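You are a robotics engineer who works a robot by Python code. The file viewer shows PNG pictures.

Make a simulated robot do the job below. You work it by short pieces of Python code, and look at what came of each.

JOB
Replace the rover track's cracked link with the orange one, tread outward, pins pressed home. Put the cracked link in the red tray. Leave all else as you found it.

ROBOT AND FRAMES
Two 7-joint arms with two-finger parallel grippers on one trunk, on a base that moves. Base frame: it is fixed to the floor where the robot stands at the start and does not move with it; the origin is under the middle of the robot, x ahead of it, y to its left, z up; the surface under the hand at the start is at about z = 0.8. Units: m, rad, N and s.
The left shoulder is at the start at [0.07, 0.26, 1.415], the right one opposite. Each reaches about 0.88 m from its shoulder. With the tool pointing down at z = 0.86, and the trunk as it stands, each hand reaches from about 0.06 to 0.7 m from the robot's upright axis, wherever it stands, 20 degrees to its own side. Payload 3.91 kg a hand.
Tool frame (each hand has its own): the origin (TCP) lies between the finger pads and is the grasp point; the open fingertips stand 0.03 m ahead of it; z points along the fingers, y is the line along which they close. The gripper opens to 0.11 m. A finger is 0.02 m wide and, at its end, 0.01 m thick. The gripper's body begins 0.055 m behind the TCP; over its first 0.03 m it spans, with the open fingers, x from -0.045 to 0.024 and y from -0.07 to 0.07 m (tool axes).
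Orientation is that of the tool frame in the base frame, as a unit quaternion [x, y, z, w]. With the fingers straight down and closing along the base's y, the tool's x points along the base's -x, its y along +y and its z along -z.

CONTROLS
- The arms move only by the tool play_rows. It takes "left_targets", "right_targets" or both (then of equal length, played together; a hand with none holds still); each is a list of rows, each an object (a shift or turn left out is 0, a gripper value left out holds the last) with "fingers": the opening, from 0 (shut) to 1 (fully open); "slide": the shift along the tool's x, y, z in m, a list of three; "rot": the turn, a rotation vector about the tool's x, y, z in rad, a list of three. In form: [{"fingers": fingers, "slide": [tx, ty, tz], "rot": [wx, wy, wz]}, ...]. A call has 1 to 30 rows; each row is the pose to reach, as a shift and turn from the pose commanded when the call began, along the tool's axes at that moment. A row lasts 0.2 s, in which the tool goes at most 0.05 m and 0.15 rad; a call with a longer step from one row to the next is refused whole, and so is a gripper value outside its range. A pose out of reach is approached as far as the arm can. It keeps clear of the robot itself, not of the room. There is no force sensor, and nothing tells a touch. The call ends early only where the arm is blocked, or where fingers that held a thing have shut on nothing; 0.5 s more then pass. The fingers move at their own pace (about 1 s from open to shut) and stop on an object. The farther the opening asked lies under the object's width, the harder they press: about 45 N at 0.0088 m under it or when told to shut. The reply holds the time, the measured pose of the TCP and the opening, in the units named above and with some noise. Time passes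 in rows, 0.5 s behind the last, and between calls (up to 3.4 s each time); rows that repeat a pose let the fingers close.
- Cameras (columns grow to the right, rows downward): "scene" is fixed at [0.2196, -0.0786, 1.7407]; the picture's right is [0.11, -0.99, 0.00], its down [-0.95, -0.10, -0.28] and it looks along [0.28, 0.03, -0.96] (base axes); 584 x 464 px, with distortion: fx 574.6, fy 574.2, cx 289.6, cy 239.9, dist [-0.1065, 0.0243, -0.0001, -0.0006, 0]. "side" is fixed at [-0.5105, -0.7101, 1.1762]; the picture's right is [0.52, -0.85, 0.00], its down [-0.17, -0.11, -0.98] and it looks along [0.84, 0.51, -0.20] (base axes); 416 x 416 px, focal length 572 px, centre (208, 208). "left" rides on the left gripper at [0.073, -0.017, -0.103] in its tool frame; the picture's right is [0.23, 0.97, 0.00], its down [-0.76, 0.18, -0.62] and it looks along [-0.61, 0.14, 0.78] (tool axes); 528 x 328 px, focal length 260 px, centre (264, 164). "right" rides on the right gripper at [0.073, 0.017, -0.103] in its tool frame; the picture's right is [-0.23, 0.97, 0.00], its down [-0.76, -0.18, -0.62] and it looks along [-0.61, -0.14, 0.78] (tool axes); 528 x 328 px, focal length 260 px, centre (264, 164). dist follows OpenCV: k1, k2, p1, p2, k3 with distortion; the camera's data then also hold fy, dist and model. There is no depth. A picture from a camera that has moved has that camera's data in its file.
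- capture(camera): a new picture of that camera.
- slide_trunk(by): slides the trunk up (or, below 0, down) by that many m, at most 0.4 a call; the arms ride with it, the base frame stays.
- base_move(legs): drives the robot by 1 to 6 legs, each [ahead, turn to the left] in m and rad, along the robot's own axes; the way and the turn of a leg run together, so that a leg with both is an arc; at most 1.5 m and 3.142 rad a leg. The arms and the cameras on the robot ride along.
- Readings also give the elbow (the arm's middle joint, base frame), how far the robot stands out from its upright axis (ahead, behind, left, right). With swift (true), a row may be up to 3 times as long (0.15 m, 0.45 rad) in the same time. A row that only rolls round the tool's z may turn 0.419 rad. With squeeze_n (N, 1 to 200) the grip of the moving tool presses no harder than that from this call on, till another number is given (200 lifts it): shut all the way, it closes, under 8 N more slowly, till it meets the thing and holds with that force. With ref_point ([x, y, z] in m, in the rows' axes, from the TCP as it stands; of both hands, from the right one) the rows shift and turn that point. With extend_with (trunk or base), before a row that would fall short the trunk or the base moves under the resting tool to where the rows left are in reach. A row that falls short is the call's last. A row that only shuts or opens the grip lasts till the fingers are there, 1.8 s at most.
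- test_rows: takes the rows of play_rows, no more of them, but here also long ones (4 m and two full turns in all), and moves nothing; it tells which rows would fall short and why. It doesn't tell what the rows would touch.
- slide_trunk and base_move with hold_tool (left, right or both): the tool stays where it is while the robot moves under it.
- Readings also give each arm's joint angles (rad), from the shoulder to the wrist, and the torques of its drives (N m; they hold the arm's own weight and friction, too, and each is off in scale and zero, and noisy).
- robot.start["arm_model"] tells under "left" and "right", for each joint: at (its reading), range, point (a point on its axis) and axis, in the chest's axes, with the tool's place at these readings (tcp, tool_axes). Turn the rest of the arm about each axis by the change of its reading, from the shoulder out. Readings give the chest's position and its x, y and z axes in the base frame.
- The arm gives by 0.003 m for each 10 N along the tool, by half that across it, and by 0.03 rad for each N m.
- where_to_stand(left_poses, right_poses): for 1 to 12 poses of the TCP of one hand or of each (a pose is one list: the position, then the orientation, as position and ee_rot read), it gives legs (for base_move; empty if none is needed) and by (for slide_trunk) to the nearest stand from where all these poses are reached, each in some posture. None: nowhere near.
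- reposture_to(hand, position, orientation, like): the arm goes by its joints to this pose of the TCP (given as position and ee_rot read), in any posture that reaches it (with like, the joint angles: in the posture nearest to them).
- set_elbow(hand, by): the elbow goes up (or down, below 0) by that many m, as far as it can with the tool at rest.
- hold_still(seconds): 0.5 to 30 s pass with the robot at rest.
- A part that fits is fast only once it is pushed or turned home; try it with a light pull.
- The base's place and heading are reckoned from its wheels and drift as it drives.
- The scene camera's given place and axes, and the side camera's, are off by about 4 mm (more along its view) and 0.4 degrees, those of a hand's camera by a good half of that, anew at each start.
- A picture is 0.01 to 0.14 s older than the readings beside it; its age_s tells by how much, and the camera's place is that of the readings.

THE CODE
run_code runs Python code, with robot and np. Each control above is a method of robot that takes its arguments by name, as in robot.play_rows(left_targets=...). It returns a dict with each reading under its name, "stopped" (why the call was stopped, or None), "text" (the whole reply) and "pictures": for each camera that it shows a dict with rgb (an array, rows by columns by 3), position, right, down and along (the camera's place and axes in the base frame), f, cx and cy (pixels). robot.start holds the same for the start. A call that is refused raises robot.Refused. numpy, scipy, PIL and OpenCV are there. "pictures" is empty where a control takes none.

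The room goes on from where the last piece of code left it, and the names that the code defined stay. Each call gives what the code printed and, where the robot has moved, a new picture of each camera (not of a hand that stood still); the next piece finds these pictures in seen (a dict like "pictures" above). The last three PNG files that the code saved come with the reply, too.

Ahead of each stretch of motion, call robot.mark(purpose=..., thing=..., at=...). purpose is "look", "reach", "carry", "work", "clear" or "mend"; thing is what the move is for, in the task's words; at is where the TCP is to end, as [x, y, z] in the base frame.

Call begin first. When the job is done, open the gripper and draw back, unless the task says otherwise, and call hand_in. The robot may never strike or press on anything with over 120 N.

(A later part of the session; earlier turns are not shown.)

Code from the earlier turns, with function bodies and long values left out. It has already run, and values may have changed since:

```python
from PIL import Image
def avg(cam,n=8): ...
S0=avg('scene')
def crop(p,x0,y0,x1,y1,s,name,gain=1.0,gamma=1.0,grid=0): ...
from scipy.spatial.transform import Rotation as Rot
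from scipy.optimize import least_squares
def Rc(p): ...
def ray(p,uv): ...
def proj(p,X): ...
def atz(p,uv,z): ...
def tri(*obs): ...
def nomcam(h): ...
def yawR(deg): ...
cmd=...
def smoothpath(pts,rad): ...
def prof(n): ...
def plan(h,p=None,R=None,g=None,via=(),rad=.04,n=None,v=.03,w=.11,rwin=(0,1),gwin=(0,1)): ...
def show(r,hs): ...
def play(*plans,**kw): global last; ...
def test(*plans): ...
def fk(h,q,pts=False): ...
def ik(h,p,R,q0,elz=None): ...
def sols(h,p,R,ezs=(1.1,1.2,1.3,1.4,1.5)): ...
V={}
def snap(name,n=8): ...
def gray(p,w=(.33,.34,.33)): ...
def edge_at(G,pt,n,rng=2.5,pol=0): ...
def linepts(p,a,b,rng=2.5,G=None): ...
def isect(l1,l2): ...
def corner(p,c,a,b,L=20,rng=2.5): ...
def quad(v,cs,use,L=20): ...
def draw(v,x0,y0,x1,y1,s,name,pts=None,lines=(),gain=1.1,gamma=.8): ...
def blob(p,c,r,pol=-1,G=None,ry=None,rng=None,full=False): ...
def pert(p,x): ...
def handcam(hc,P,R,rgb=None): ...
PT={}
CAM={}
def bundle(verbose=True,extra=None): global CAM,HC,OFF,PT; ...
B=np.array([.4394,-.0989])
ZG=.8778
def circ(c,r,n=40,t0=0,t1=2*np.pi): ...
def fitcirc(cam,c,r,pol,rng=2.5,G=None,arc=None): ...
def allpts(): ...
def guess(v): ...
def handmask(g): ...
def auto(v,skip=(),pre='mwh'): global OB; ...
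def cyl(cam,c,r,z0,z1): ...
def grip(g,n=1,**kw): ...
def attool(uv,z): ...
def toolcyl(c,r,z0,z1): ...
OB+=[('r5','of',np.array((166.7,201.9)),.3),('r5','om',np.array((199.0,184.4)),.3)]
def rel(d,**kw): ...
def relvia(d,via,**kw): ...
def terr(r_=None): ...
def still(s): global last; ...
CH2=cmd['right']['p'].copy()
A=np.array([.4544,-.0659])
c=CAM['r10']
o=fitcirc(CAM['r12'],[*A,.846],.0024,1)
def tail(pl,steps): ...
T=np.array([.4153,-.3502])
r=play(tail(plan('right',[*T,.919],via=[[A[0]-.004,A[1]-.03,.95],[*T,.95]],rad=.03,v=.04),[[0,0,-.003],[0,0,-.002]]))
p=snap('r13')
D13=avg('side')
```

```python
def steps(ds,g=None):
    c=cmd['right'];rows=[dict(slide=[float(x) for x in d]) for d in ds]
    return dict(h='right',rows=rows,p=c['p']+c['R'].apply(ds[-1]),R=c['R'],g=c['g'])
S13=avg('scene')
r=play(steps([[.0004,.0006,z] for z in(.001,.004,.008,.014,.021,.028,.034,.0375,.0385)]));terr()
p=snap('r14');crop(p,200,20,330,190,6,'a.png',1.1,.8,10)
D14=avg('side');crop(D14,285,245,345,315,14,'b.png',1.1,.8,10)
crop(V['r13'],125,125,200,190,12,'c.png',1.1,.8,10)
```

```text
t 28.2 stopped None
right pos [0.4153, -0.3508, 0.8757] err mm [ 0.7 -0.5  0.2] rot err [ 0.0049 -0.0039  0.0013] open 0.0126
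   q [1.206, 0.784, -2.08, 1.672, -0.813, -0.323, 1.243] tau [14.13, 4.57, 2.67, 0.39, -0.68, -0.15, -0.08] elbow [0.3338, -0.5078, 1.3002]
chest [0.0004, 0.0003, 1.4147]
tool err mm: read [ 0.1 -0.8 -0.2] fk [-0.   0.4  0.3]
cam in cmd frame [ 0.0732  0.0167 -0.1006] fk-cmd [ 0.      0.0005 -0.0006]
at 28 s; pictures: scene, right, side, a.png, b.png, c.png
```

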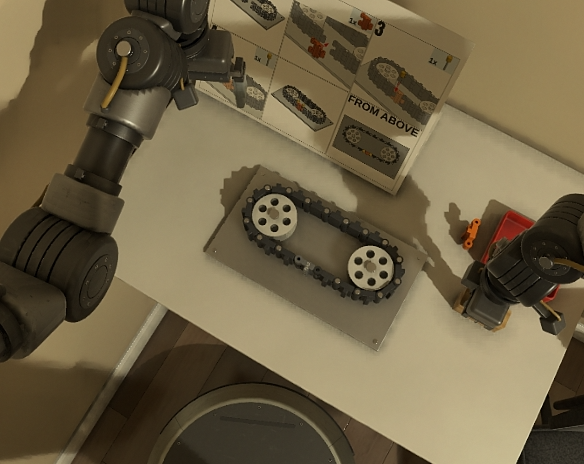

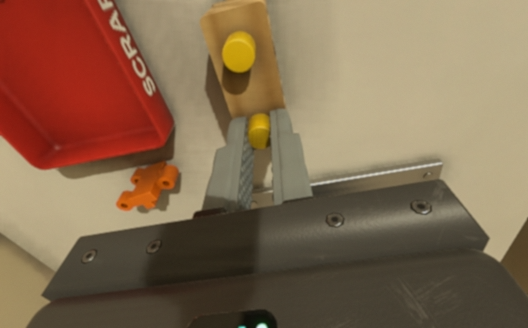

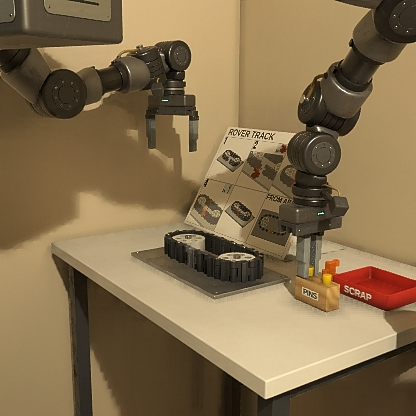

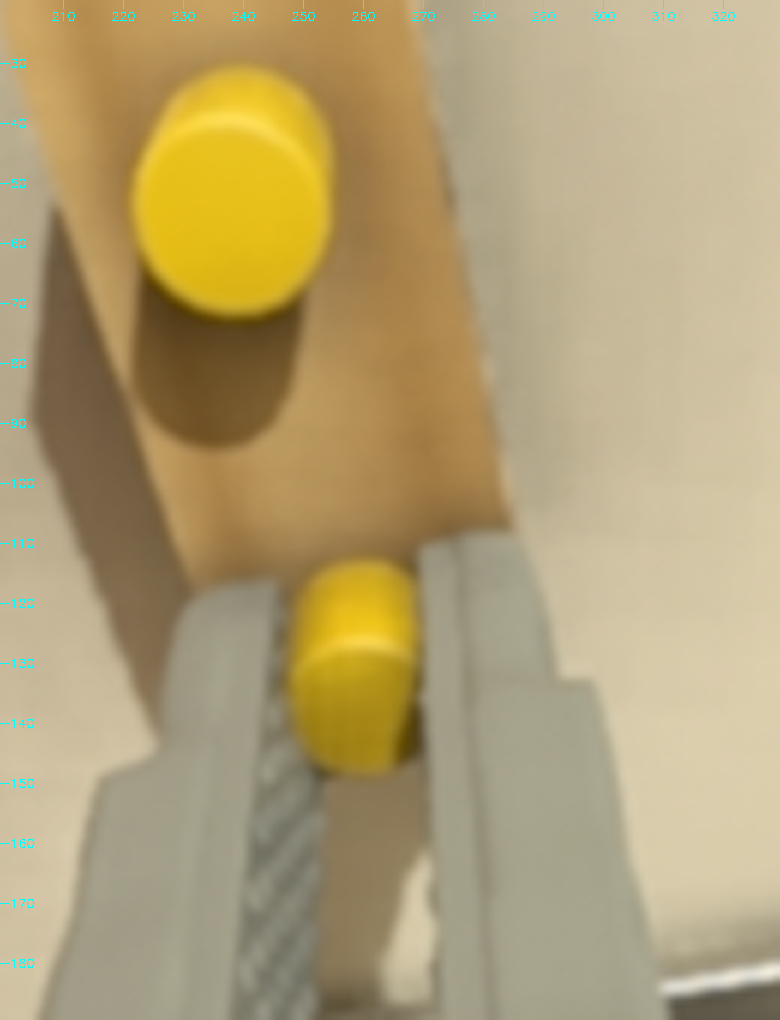

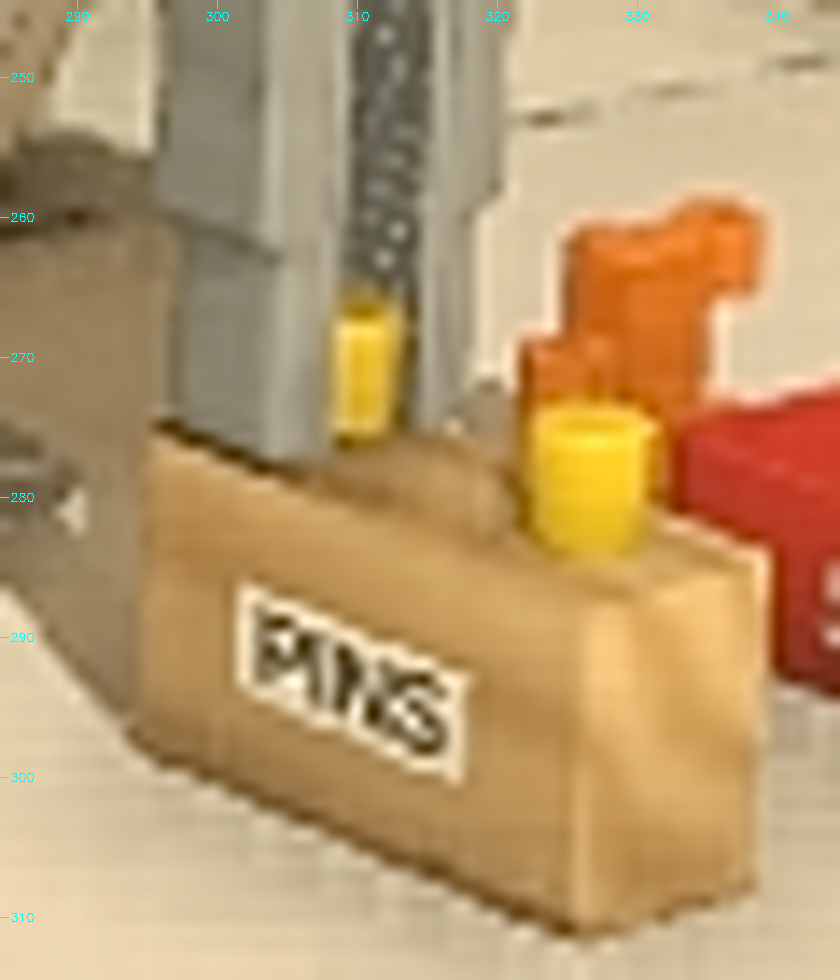

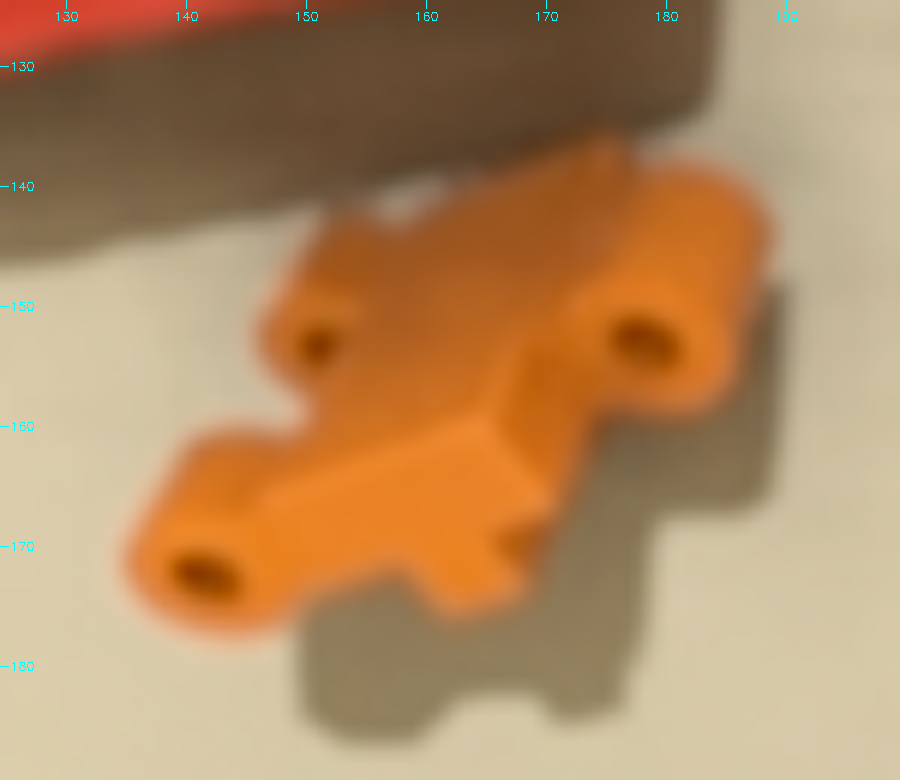

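```python
CH1=cmd['right']['p'].copy()
OB+=[('r13','of',np.array((141.8,172.5)),.3),('r13','om',np.array((178.2,153.1)),.3),('r13','h1',np.array((261.6,94.8)),.3)]
bundle(False)
d=PT['m1']-PT['m16'];print('line',np.degrees(np.arctan2(d[1],d[0])),np.linalg.norm(d)/3)
vv=np.array([d[0],d[1],0])/np.hypot(*d[:2]);uu=np.array([vv[1],-vv[0],0])
def tf(X):
    X=np.array(X)-PT['kB'];return np.round(np.array([X@uu,X@vv,X[2]])*1e3,2)
for n in('m16','m1','m2','At','Bt'):print(n,tf(PT[n]))
for uv in((239.5,79.7),(256.3,76),(258.5,88),(269,86),(270.5,97.5),(248.5,112),(231,64),(256,64)):print(uv,tf(atz(CAM['r10'],uv,PT['kB'][2])))
for uv in((247.5,50.8),(261,48),(262.9,88.1),(272,88),(264,96.3),(264,98.5),(271,97)):print(uv,tf(atz(CAM['r12'],uv,PT['kB'][2])))
print(PT['of'],PT['om'],np.degrees(np.arctan2(*(PT['of']-PT['om'])[[1,0]])),np.linalg.norm((PT['of']-PT['om'])[:2]))
print('tray rim',tri((CAM['S'],(483.5,262.5)),(CAM['r0'],(270.5,19)),(CAM['D'],(332.5,275.5))))
for uv in((270.5,19),(255,113),(154,96),(146,-3)):print(atz(CAM['r0'],uv,.83))
Image.fromarray(np.hstack([crop(q,265,230,350,300,7,'a.png',1.4,.7,10) for q in(S0,S13)])).save('a.png')
```

```text
cost 77.41800185968901 241
S [ 0.0012  0.0003 -0.0015  0.0021 -0.0045 -0.0038] 
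D [-0.0001  0.0029  0.0028 -0.006   0.0052  0.0026] 
H [ 0.004   0.0026 -0.0034 -0.0021  0.0015  0.0005] [0.0004 0.0003 0.0006 0.0015 0.0019 0.0015] 
off [ 0.0004  0.0008  0.0001  0.0009 -0.0017  0.0008] [-0.     -0.0009]
r0 [-0.0005  0.0012  0.0004  0.0019 -0.0013 -0.0007]
r1 [0.0004 0.0005 0.0005 0.0015 0.0009 0.0009]
r2 [ 0.0002  0.0007 -0.001  -0.0001 -0.0023  0.0002]
r3 [-0.      0.0006 -0.0013 -0.0006 -0.0044  0.0026]
r4 [ 0.0003  0.0007 -0.0001  0.0022 -0.0031  0.0026]
r5 [ 0.0013  0.0008  0.0017 -0.0004 -0.003   0.0032]
r10 [ 0.0001  0.0018 -0.0002  0.0003 -0.0006  0.0001]
r11 [ 0.0006  0.0019 -0.0003  0.0025 -0.0009  0.0011]
r12 [ 0.0015 -0.0002  0.0003  0.0013 -0.0035 -0.0001]
r13 [ 0.0006  0.001   0.0009  0.003  -0.0028  0.0008]
fing [[0.3, -0.2], [0.5, 0.2], [-0.3, -0.4], [-0.1, -0.8], [0.6, -0.2], [-1.0, 0.4], [0.8, 0.6], [0.8, 0.0], [-1.1, 0.8]]
line 65.84601560181387 0.03604945668434929
m16 [ -0.1  -36.44   1.55]
m1 [-0.1  71.71  1.56]
m2 [  0.05 107.86   1.53]
At [-0.2  35.38 16.97]
Bt [-0.33 -0.8  17.17]
(239.5, 79.7) [4.15 7.14 0.  ]
(256.3, 76) [-5.11  7.22  0.  ]
(258.5, 88) [-4.69 13.91  0.  ]
(269, 86) [-10.53  14.09   0.  ]
(270.5, 97.5) [-9.94 20.78  0.  ]
(248.5, 112) [ 4.4  26.68  0.  ]
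(231, 64) [ 6.12 -1.76  0.  ]
(256, 64) [-6.47  1.13  0.  ]
(247.5, 50.8) [4.9  6.59 0.  ]
(261, 48) [-4.78  6.9   0.  ]
(262.9, 88.1) [ 0.5  35.54  0.  ]
(272, 88) [-6.33 37.03  0.  ]
(264, 96.3) [ 1.17 42.24  0.  ]
(264, 98.5) [ 1.59 44.04  0.  ]
(271, 97) [-4.06 44.04  0.  ]
[ 0.5503 -0.3553  0.8387] [ 0.5153 -0.3461  0.8269] -14.757673397707109 0.03616655756608564
tray rim (array([ 0.4823, -0.3716,  0.8291]), [array([-0.1,  0.9]), array([-0.9,  2.5]), array([-0.8, -0.1])])
[ 0.4801 -0.3702  0.83  ]
[ 0.5821 -0.4133  0.83  ]
[ 0.5302 -0.5305  0.83  ]
[ 0.4324 -0.4875  0.83  ]
at 28 s; pictures: a.png
```

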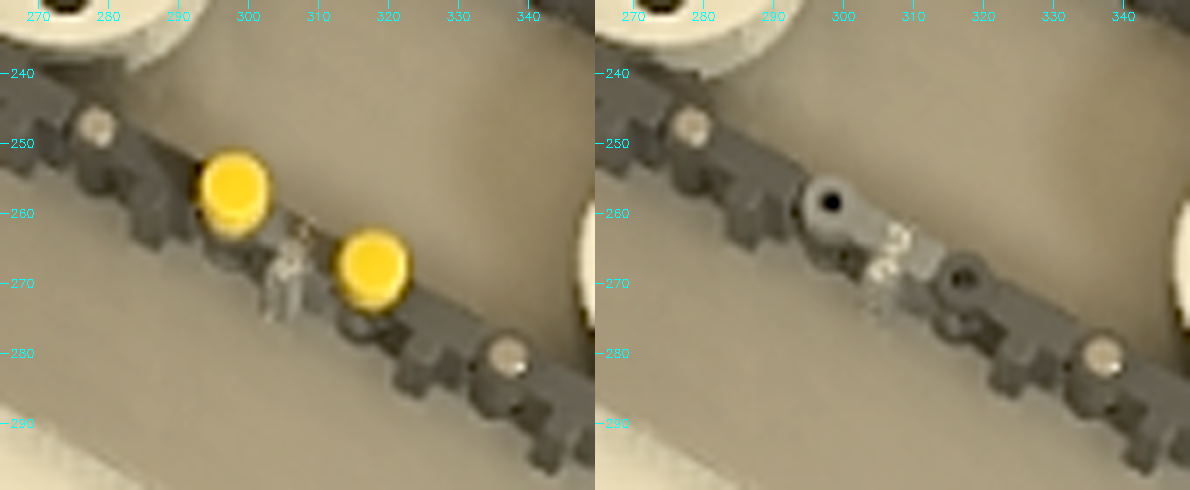

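```python
crop(V['r14'],105,150,190,220,12,'c.png',1.1,.8,10)
def linklines(H=.040,k=.011,m=.012,r=.0065):
    # link frame: origin on top plane over middle-knuckle hole, x inward (u), y to fork (v), z up
    L=[circ([0,.036,-z],r) for z in(0,k,H-k,H)]+[circ([0,0,-z],r) for z in(m,H-m)]
    for z in(0,-H):L.append(np.array([(.0045,.0313,z),(.0045,.0073,z),(-.0045,.0073,z),(-.0045,.015,z),(-.01,.015,z),(-.01,.021,z),(-.0045,.021,z),(-.0045,.0313,z)]))
    return L
def frame(om,of):
    d=of-om;v=np.array([d[0],d[1],0]);v/=np.linalg.norm(v);return np.array([om[0],om[1],of[2]]),np.stack([[v[1],-v[0],0],v,[0,0,1]],1)
o,Rl=frame(PT['om'],PT['of'])
draw('r13',125,125,200,190,14,'a.png',[],[proj(CAM['r13'],o+L@Rl.T) for L in linklines()])
draw('r5',150,155,220,220,14,'b.png',[],[proj(CAM['r5'],o+L@Rl.T) for L in linklines()])
```

```text
at 28 s; pictures: c.png, a.png, b.png
```

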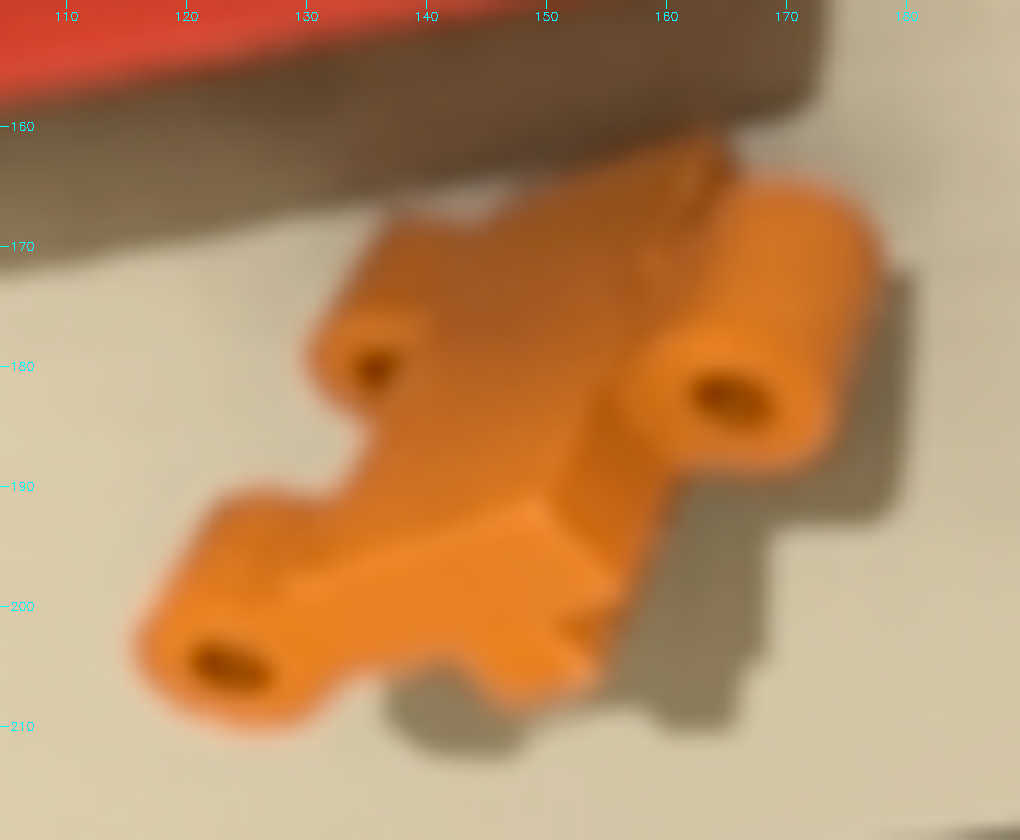

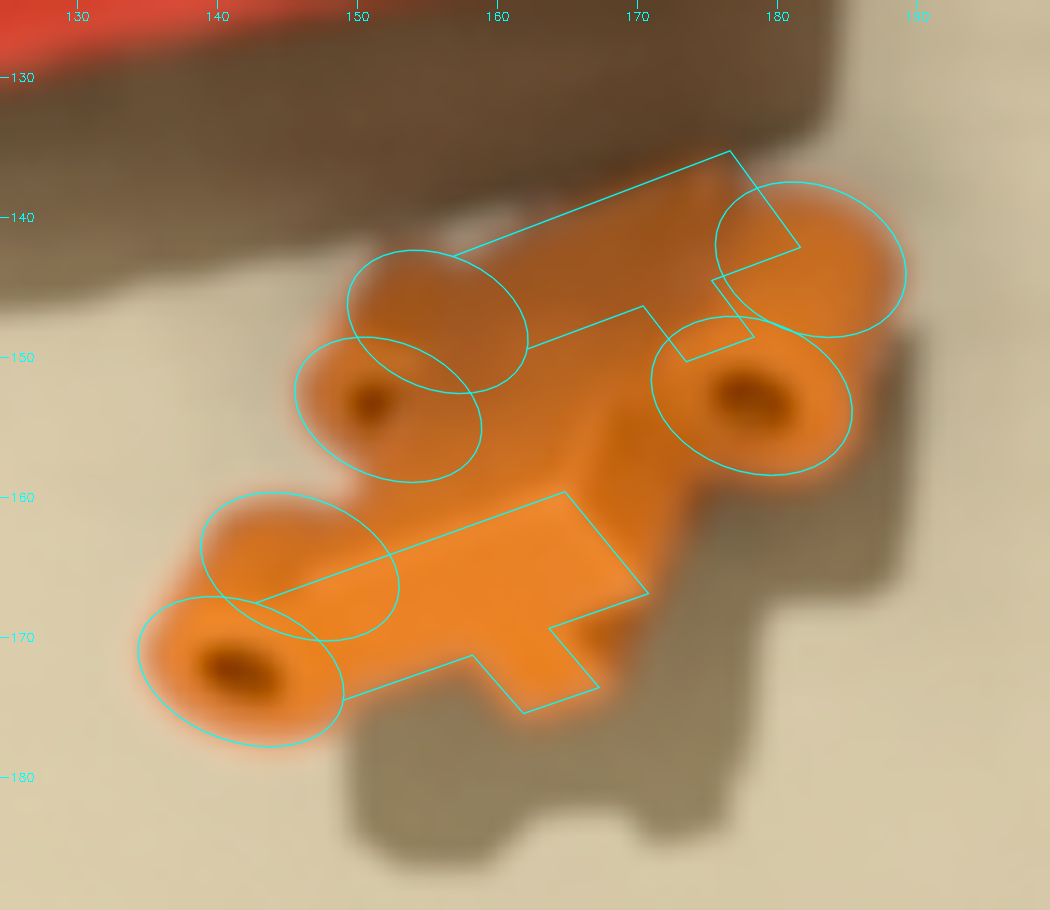

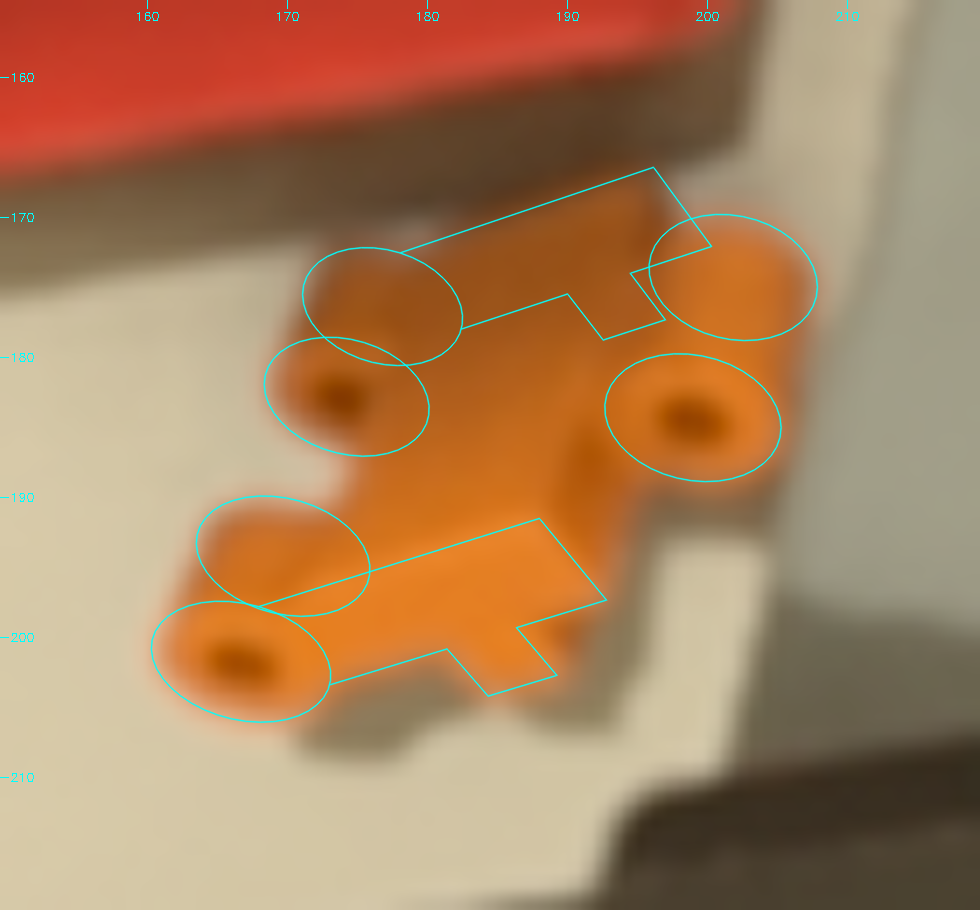

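```python
robot.mark(purpose='clear',thing='left pin in the PINS block',at=CH1.tolist())
grip(.03)
YAW=65.85
G=PT['kB']-.00275*uu+.019*vv;G[2]=.8645;print(G)
Gc=G-[.0002,.0013,0]
robot.mark(purpose='reach',thing='cracked link',at=G.tolist())
r=play(tail(plan('right',Gc+[0,0,.004],yawR(YAW),via=[[*CH1[:2],.93],[*Gc[:2],.93]],rad=.03,v=.035),[[0,0,-.004]]));terr()
p=snap('r15');auto('r15')
def pose(v,pre='mw',extra=()):
    c=V[v]['cmd'];obs=[o for o in OB if o[0]==v and (o[1][0] in pre)]+list(extra);AP=allpts()
    rp=np.array(V[v]['read']['right_position'])-c['p'];rr=(Rot.from_quat(V[v]['read']['right_ee_rot'])*c['R'].inv()).as_rotvec()
    mk=lambda d:handcam(HC,c['p']+d[:3],(Rot.from_rotvec(d[3:])*c['R']).as_matrix(),V[v]['rgb'])
    X=np.array([AP[o[1]] for o in obs]);U=np.array([o[2] for o in obs]);sg=np.array([o[3] for o in obs])[:,None]*.5
    s=least_squares(lambda d:np.r_[((proj(mk(d),X)-U)/sg).ravel(),(d[:3]-rp)/.0007,(d[3:]-rr)/.0015],np.r_[rp,rr],x_scale=.001,loss='soft_l1',f_scale=2)
    CAM[v]=mk(s.x);print(v,'pose-cmd',(s.x*1e3).round(1),'cost',round(s.cost,1),len(obs),'TCP in track frame',tf(CAM[v]['P']));return CAM[v]
c=pose('r15');crop(p,190,50,340,210,6,'a.png',1.2,.8,10)
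```

```text
t 29.0 stopped None
right pos [0.4142, -0.3517, 0.8746] err mm [-0.4 -1.4 -0.9] rot err [-0.005  -0.0033 -0.0004] open 0.0296
   q [1.208, 0.782, -2.082, 1.674, -0.819, -0.333, 1.25] tau [15.95, 3.17, 4.73, 0.7, -0.04, -0.05, 0.04] elbow [0.3338, -0.5078, 1.3002]
chest [0.0003, -0.0002, 1.4147]
[ 0.4453 -0.0798  0.8645]
t 32.4 stopped None
right pos [0.447, -0.0811, 0.8641] err mm [ 1.9 -0.  -0.4] rot err [-0.0006 -0.0028 -0.0043] open 0.0296
   q [1.173, 0.117, -2.019, 1.375, -1.016, -0.298, 1.691] tau [18.95, -0.84, 5.19, 0.97, 0.02, -0.08, 0.03] elbow [0.4154, -0.2781, 1.2573]
chest [0.0003, -0.0005, 1.4139]
tool err mm: read [-0.8 -1.8  0.4] fk [-0.5 -0.8 -0.6]
cam in cmd frame [ 0.0714  0.0161 -0.102 ] fk-cmd [ 0.0013 -0.0004 -0.0005]
r15 [('m10', [3.3, -0.4, -0.9]), ('m16', [2.3, -0.9, -0.8]), ('m8', [2.1, -0.9, -0.6]), ('m9', [2.7, -0.8, -0.6]), ('wr1', [2.8, -0.8, 1.0])]
r15 pose-cmd [ 1.5  0.4  0.6 -0.9 -3.1 -2.3] cost 4.7 5 TCP in track frame [-1.19 18.76 18.52]
at 32 s; pictures: scene, right, side, a.png
```

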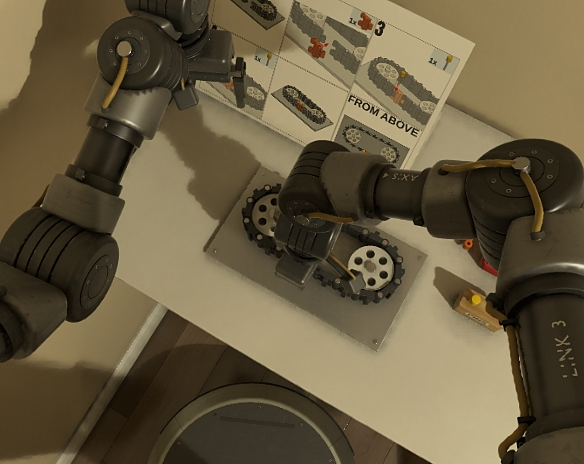

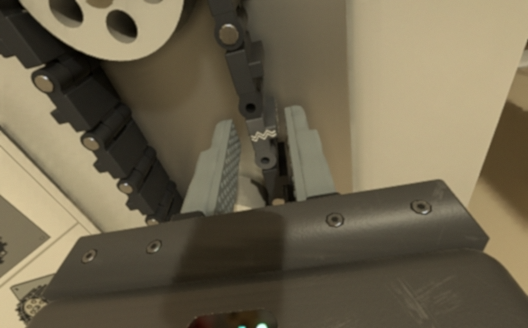

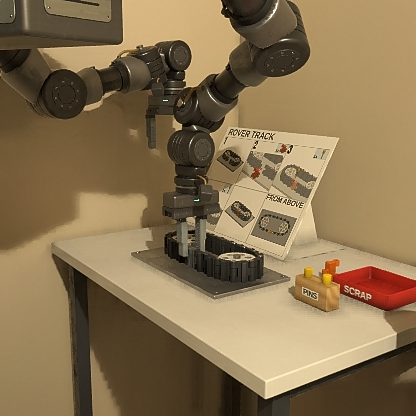

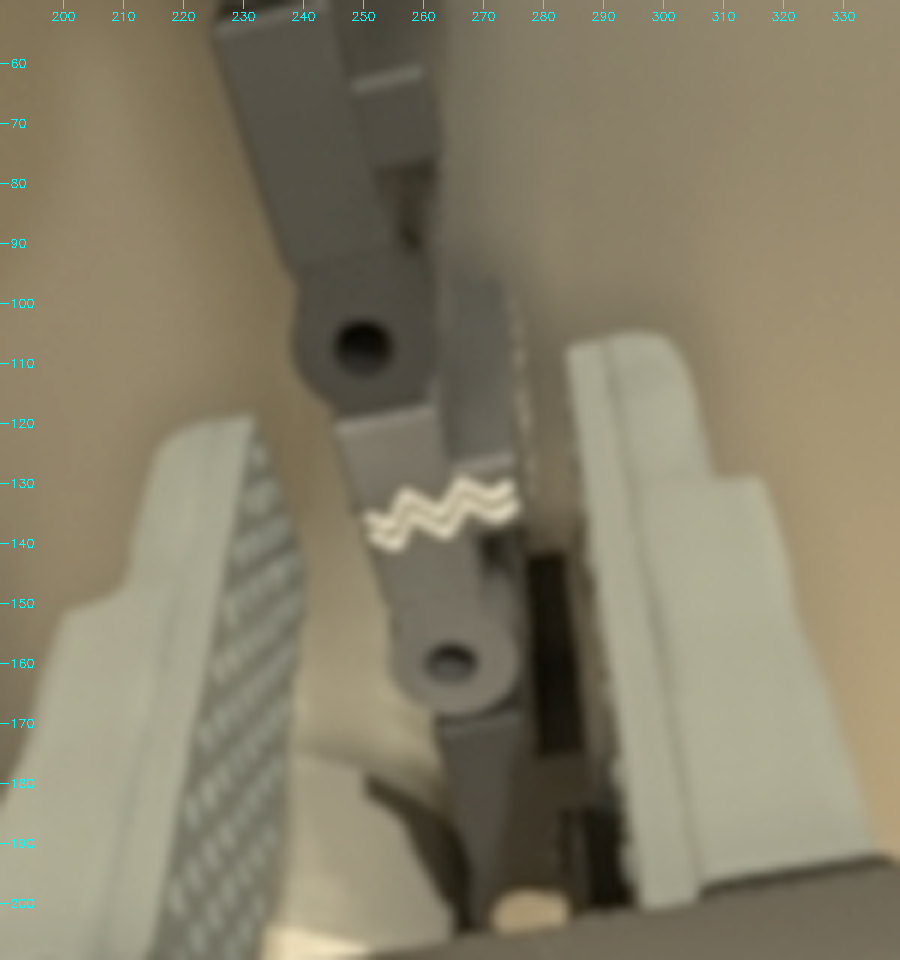

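```python
robot.mark(purpose='work',thing='cracked link',at=(cmd['right']['p']-.023*uu).tolist())
r=grip(0.)
p=snap('r16');auto('r16');pose('r16');crop(p,190,50,340,210,6,'a.png',1.2,.8,10)
if .010<r['right_opening']<.018:
    r=play(rel([0,.023,-.0003],n=6));terr()
    p=snap('r17');auto('r17');pose('r17');crop(p,170,50,340,210,6,'b.png',1.2,.8,10)
    D17=avg('side');crop(D17,160,225,220,285,15,'c.png',1.3,.7,10)
```

```text
t 33.2 stopped None
right pos [0.4455, -0.0813, 0.8652] err mm [ 0.4 -0.2  0.7] rot err [-0.0006 -0.0028 -0.0043] open 0.0146
   q [1.173, 0.117, -2.019, 1.377, -1.016, -0.302, 1.691] tau [18.88, -0.67, 5.18, 0.82, -0.03, 0.01, -0.01] elbow [0.4142, -0.2757, 1.251]
chest [0.0004, -0.0001, 1.4139]
cam in cmd frame [ 0.0712  0.0168 -0.1026] fk-cmd [ 0.0014  0.0001 -0.0004]
r16 [('m10', [2.5, 0.3, -0.8]), ('m16', [0.9, -0.0, -0.9]), ('m8', [1.6, -0.4, -0.6]), ('m9', [1.7, -0.3, -0.8]), ('wr1', [1.6, -0.0, 1.0])]
r16 pose-cmd [ 0.8  0.6  0.6 -0.9 -2.9 -2.8] cost 5.2 5 TCP in track frame [-1.89 18.61 18.58]
t 34.6 stopped None
right pos [0.44, -0.0783, 0.8651] err mm [15.9 -6.7  0.3] rot err [-0.0183 -0.038  -0.0177] open 0.0148
   q [1.166, 0.112, -2.016, 1.429, -1.038, -0.379, 1.759] tau [3.25, -8.98, 4.64, 8.4, 0.24, 4.79, -0.21] elbow [0.4126, -0.2733, 1.2526]
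chest [0.0052, -0.0014, 1.414]
tool err mm: read [ -0.4 -17.3  -0.3] fk [ -0.4 -14.4  -2.6]
cam in cmd frame [ 0.0709  0.0051 -0.1013] fk-cmd [ 0.0185 -0.0069  0.0016]
r17 []
Traceback (most recent call last):
  File "code33", line 7, in <module>
    p=snap('r17');auto('r17');pose('r17');crop(p,170,50,340,210,6,'b.png',1.2,.8,10)
                              ~~~~^^^^^^^
  File "code32", line 15, in pose
    s=least_squares(lambda d:np.r_[((proj(mk(d),X)-U)/sg).ravel(),(d[:3]-rp)/.0007,(d[3:]-rr)/.0015],np.r_[rp,rr],x_scale=.001,loss='soft_l1',f_scale=2)
  File "code32", line 15, in <lambda>
    s=least_squares(lambda d:np.r_[((proj(mk(d),X)-U)/sg).ravel(),(d[:3]-rp)/.0007,(d[3:]-rr)/.0015],np.r_[rp,rr],x_scale=.001,loss='soft_l1',f_scale=2)
                                     ~~~~^^^^^^^^^
  File "code4", line 13, in proj
    X=np.asarray(X,float); q=(X-p['position'])@Rc(p)
                              ~^~~~~~~~~~~~~~
ValueError: operands could not be broadcast together with shapes (0,) (3,)
at 35 s; pictures: scene, right, left, side, a.png
```

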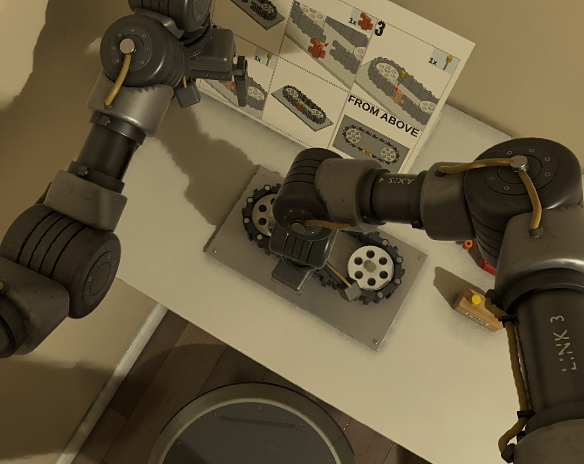

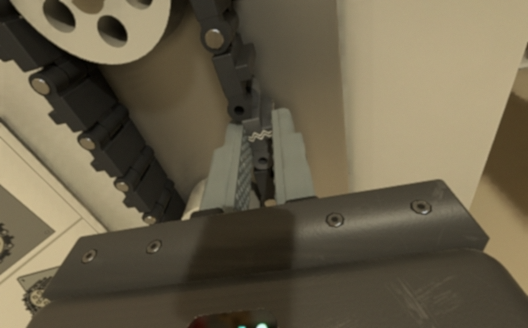

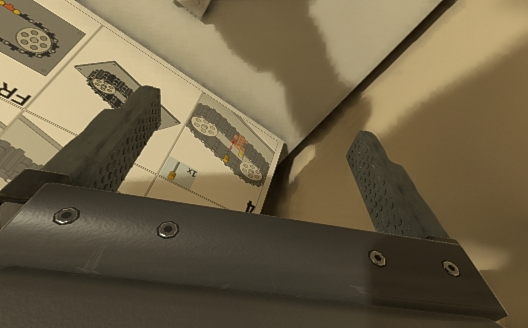

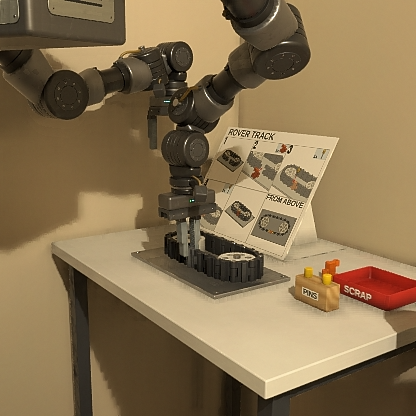

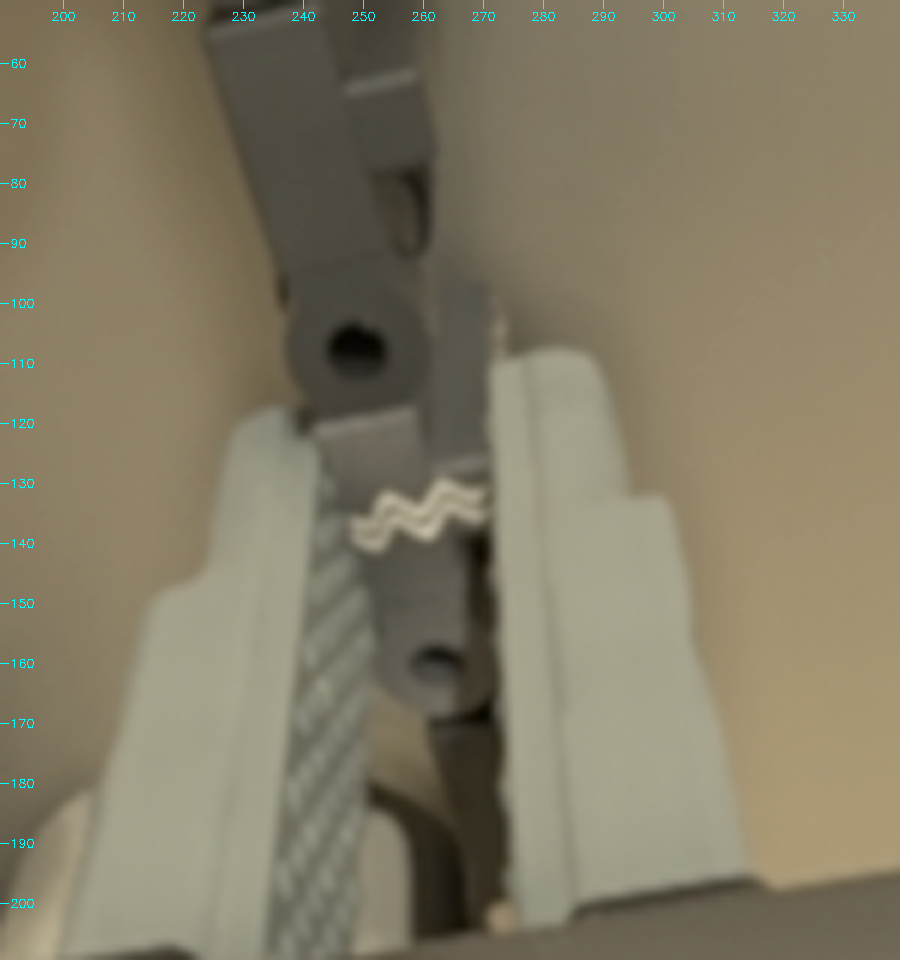

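```python
p=avg('right');D17=avg('side')
Image.fromarray(np.hstack([crop(q,215,70,305,210,7,'a.png',1.6,.75,10) for q in(V['r16'],p)])).save('a.png')
crop(D17,160,225,220,285,15,'c.png',1.3,.7,10)
print(last['text'])
```

```text
t: 34.6
left_position: [0.6304, 0.0913, 1.0515]
left_ee_rot: [0.0, 1.0, 0.001, -0.002]
left_opening: 0.1102
left_joint angles: [0.731, -0.195, -0.227, 1.194, 0.024, -1.946, 0.276]
left_joint torques: [18.46, -2.57, -0.43, 6.8, -0.24, 0.15, 0.08]
left_elbow: [0.3406, 0.1817, 1.1595]
right_position: [0.44, -0.0783, 0.8651]
right_ee_rot: [-0.536, 0.844, -0.018, 0.011]
right_opening: 0.0148
right_joint angles: [1.166, 0.112, -2.016, 1.429, -1.038, -0.379, 1.759]
right_joint torques: [3.25, -8.98, 4.64, 8.4, 0.24, 4.79, -0.21]
right_elbow: [0.4126, -0.2733, 1.2526]
right joints allow a turn about the tool's z of: [1.571, -5.061]
trunk travel left (down, up): [-0.925, 0.015]
robot x, y, heading: [-0.0002, -0.0008, 0.001]
stands out: [0.678, 0.284, 0.325, 0.351]
chest position: [0.0052, -0.0014, 1.414]
chest axes: [[1.0, -0.0003, -0.0039], [0.0003, 1.0, 0.0012], [0.0039, -0.0012, 1.0]]
at 35 s; pictures: a.png, c.png
```

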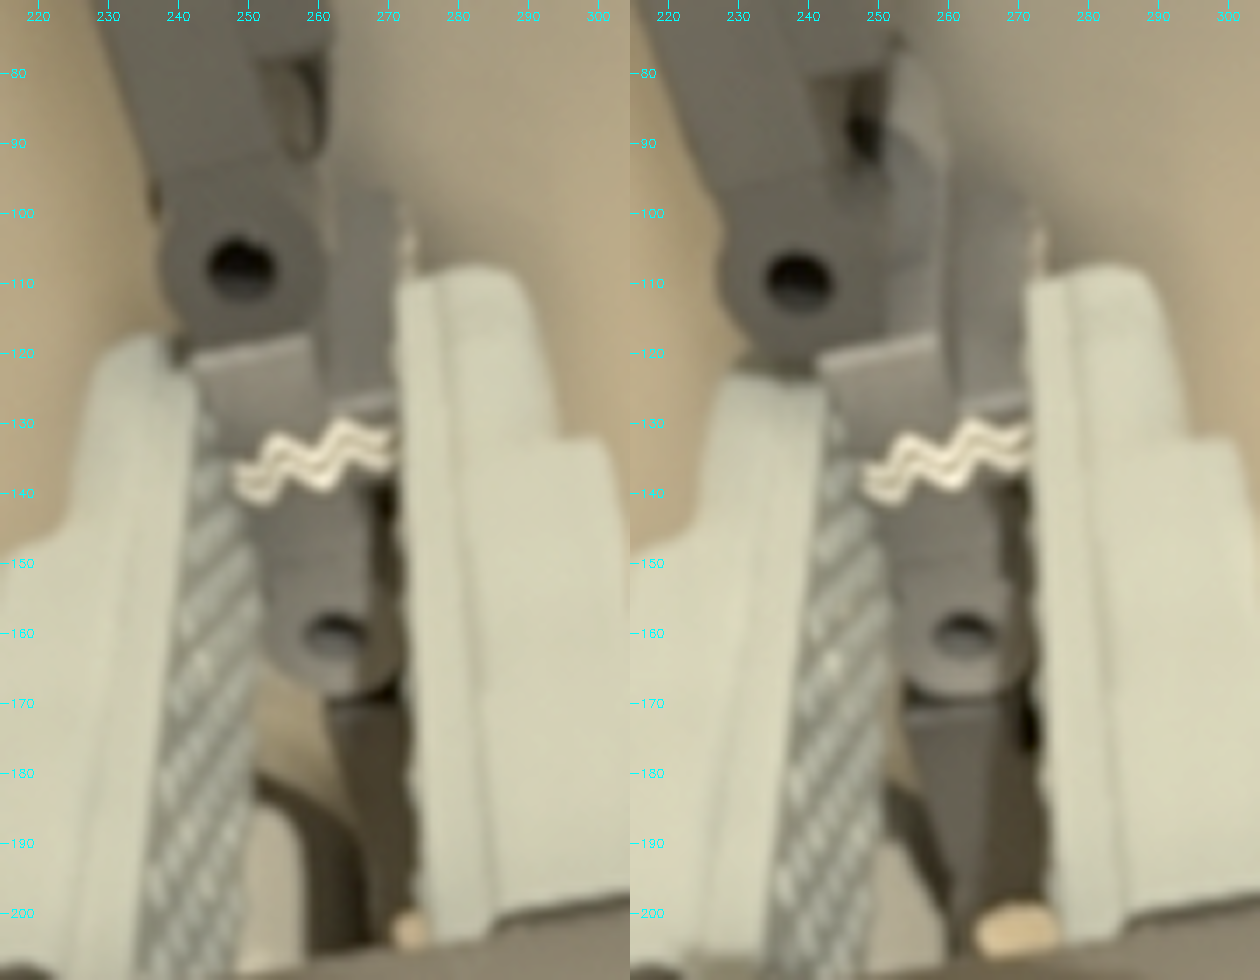

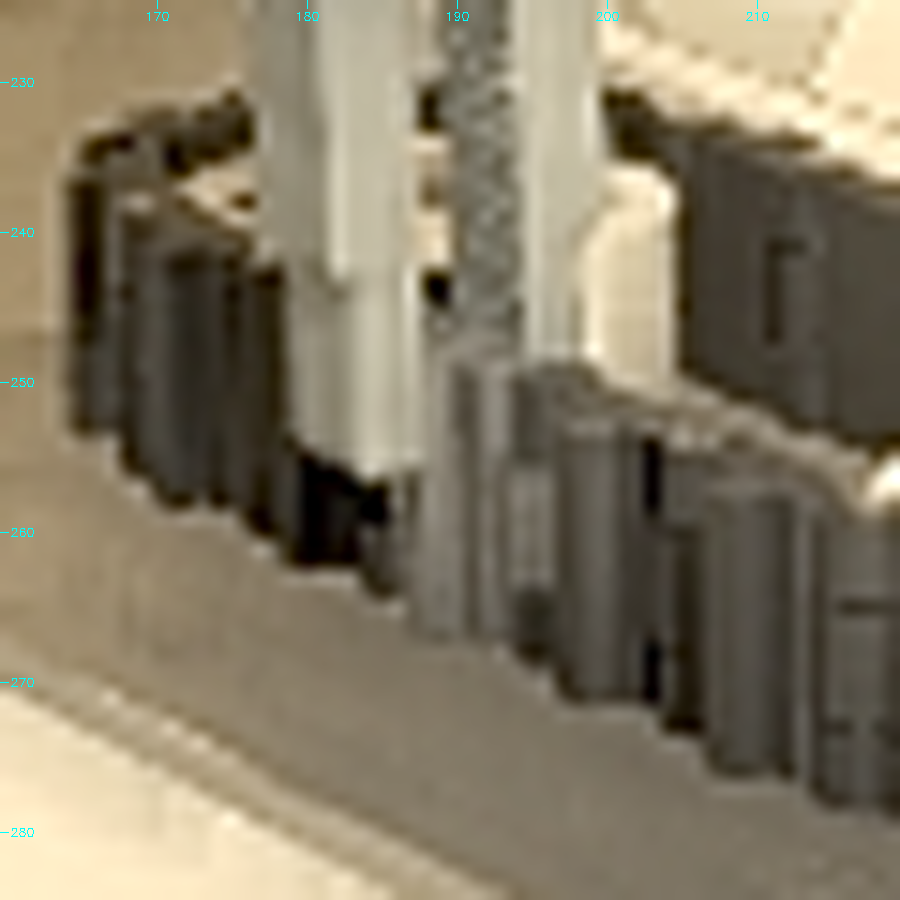

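```python
def jac(q):
    X,R=fk('right',q);J=np.zeros((6,7))
    for i in range(7):
        q2=np.array(q,float);q2[i]+=1e-5;X2,R2=fk('right',q2);J[:3,i]=(X2-X)/1e-5;J[3:,i]=Rot.from_matrix(R2@R.T).as_rotvec()/1e-5
    return J
def wrench(r1,r0):
    J=jac(r1['right_joint angles']);dt=np.array(r1['right_joint torques'])-r0['right_joint torques'];w=1/np.array([.5,.5,.3,.3,.1,.1,.1])
    F=-np.linalg.lstsq(J.T*w[:,None],dt*w,rcond=None)[0];M=np.stack([uu,vv,[0,0,1]])
    F3=-np.linalg.lstsq((J[:3]+np.cross(J[3:].T,[0,0,-.03]).T).T*w[:,None],dt*w,rcond=None)[0]
    print('force on hand u,v,z',(M@F[:3]).round(1),'torque',(M@F[3:]).round(2),'point force',(M@F3).round(1));return M@F3
wrench(last,V['r16']['read'])
for z in (.018,.0186,.019):print(attool((262.3,160.2),z),attool((242,120.7),z),attool((258,117.5),z))
print(attool((244.5,116),.0291),attool((271,110),.0291))
```

```text
force on hand u,v,z [22.3 -3.4  8.5] torque [ 1.64 -0.41 -0.08] point force [22.   2.2  5.7]
[-0.0161 -0.0031  0.018 ] [ 0.0125 -0.0075  0.018 ] [0.0124 0.0014 0.018 ]
[-0.0165 -0.0032  0.0186] [ 0.0122 -0.0076  0.0186] [0.0121 0.0013 0.0186]
[-0.0168 -0.0032  0.019 ] [ 0.012  -0.0077  0.019 ] [0.0119 0.0012 0.019 ]
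[ 0.0094 -0.0076  0.0291] [0.0096 0.0081 0.0291]
at 35 s; pictures: none, as the robot has not moved
```

```python
robot.mark(purpose='mend',thing='cracked link',at=(cmd['right']['p']+[0,0,.0015]).tolist())
r=play(steps([[0,-.006,0],[.0005,-.013,-.0005],[.001,-.018,-.001],[.0013,-.019,-.0013],[.0013,-.017,-.0013],[.0013,-.014,-.0013],[.0013,-.011,-.0013]]));terr();wrench(last,V['r16']['read'])
def guess(v):
    r_=V[v]['read'];return handcam(HC,np.array(r_['right_position']),Rot.from_quat(r_['right_ee_rot']).as_matrix(),V[v]['rgb'])
p=snap('r18');crop(p,190,60,320,210,7,'a.png',1.5,.75,10);auto('r18');pose('r18')
```

```text
t 36.2 stopped None
right pos [0.441, -0.0788, 0.8654] err mm [ 7.4 -1.5 -0.7] rot err [-0.0063 -0.016  -0.0088] open 0.0147
   q [1.164, 0.12, -2.005, 1.412, -1.031, -0.344, 1.723] tau [11.85, -3.34, 3.53, 4.27, -0.86, 2.07, -0.11] elbow [0.4125, -0.2781, 1.2525]
chest [0.0032, -0.0005, 1.4141]
tool err mm: read [-1.7 -7.4  0.7] fk [-2.2 -4.6 -0.9]
force on hand u,v,z [10.4  1.8  2.7] torque [ 0.75  0.05 -0.08] point force [9.4 4.  1.8]
cam in cmd frame [ 0.0704  0.011  -0.1009] fk-cmd [ 0.0083 -0.0004  0.    ]
r18 [('m10', [-0.3, -0.6, -0.8]), ('m16', [-0.8, -0.6, -0.8]), ('m8', [-0.4, -0.7, -0.7]), ('m9', [-0.4, -0.7, -0.8]), ('wr1', [-0.6, -0.9, 1.0])]
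r18 pose-cmd [  7.3  -1.1  -0.4  -6.4 -16.5  -9. ] cost 2.6 5 TCP in track frame [-7.28 18.47 19.16]
at 36 s; pictures: scene, side, a.png
```

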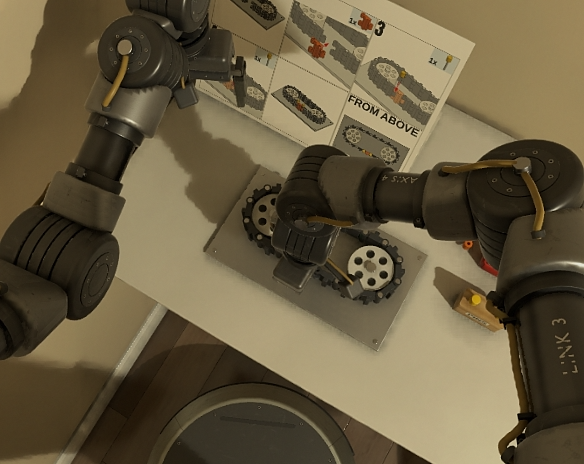

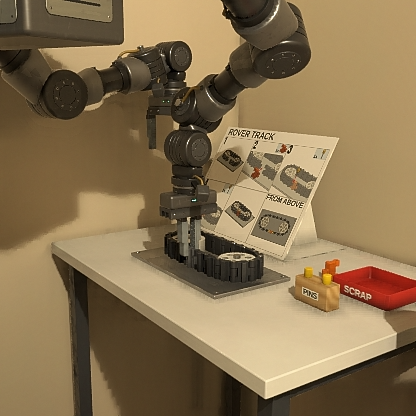

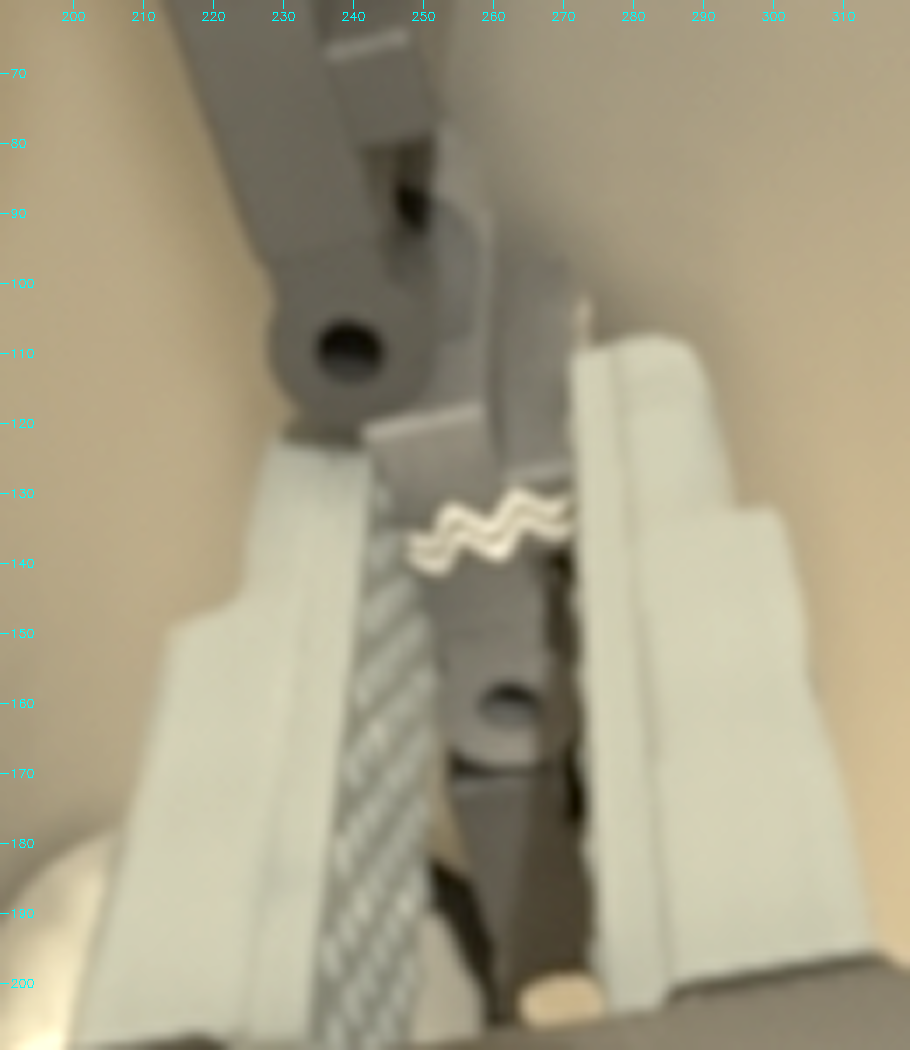

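```python
robot.mark(purpose='mend',thing='cracked link',at=(cmd['right']['p']+.0075*uu+[0,0,.003]).tolist())
r=play(steps([[0,-.004,0],[0,-.0075,0]]));terr();wrench(last,V['r16']['read'])
grip(.024)
r=play(steps([[-.0004,0,-.0015],[-.0007,0,-.003]]));terr()
p=snap('r19');crop(p,190,60,320,210,7,'a.png',1.5,.75,10);auto('r19');pose('r19')
```

```text
t 36.8 stopped None
right pos [0.4413, -0.0789, 0.8655] err mm [ 0.9  1.5 -0.6] rot err [-0.0001 -0.0072 -0.0077] open 0.0147
   q [1.164, 0.124, -2.004, 1.4, -1.028, -0.326, 1.707] tau [17.52, 0.06, 4.26, 1.39, -0.75, 0.6, -0.36] elbow [0.4112, -0.2802, 1.2531]
chest [0.0014, -0.0004, 1.4157]
tool err mm: read [-1.7 -0.2  0.6] fk [-0.7  0.4  0. ]
force on hand u,v,z [0.4 2.7 0. ] torque [-0.02 -0.47 -0.34] point force [ 2.1  2.9 -0.8]
t 38.0 stopped None
right pos [0.4401, -0.0803, 0.8669] err mm [-0.3  0.1  0.8] rot err [ 0.0005 -0.0044  0.0029] open 0.0237
   q [1.166, 0.127, -2.004, 1.405, -1.026, -0.325, 1.698] tau [18.02, -1.47, 5.21, 0.3, 0.15, 0.03, -0.14] elbow [0.4132, -0.281, 1.2498]
chest [-0.0005, 0.0001, 1.4145]
t 38.6 stopped None
right pos [0.4392, -0.08, 0.869] err mm [-1.5 -0.2 -0.1] rot err [ 0.0005 -0.0044  0.004 ] open 0.0237
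   q [1.169, 0.129, -2.0, 1.415, -1.033, -0.326, 1.705] tau [19.05, -0.55, 5.02, 0.8, 0.03, 0.09, 0.01] elbow [0.4146, -0.2832, 1.2555]
chest [-0.0004, 0.0002, 1.4145]
tool err mm: read [0.8 1.3 0.1] fk [ 0.3  1.5 -0.4]
cam in cmd frame [ 0.0743  0.018  -0.1014] fk-cmd [-0.0019  0.0005 -0.0001]
r19 [('m10', [1.6, -0.6, -0.7]), ('m16', [0.8, -0.8, -0.8]), ('m8', [0.8, -1.0, -0.6]), ('m9', [1.1, -0.7, -0.7]), ('wr1', [1.1, -0.9, 0.9])]
r19 pose-cmd [-1.1 -0.3  0.6  0.5 -5.   3.3] cost 3.1 5 TCP in track frame [-7.81 16.45 23.1 ]
at 39 s; pictures: scene, right, side, a.png
```

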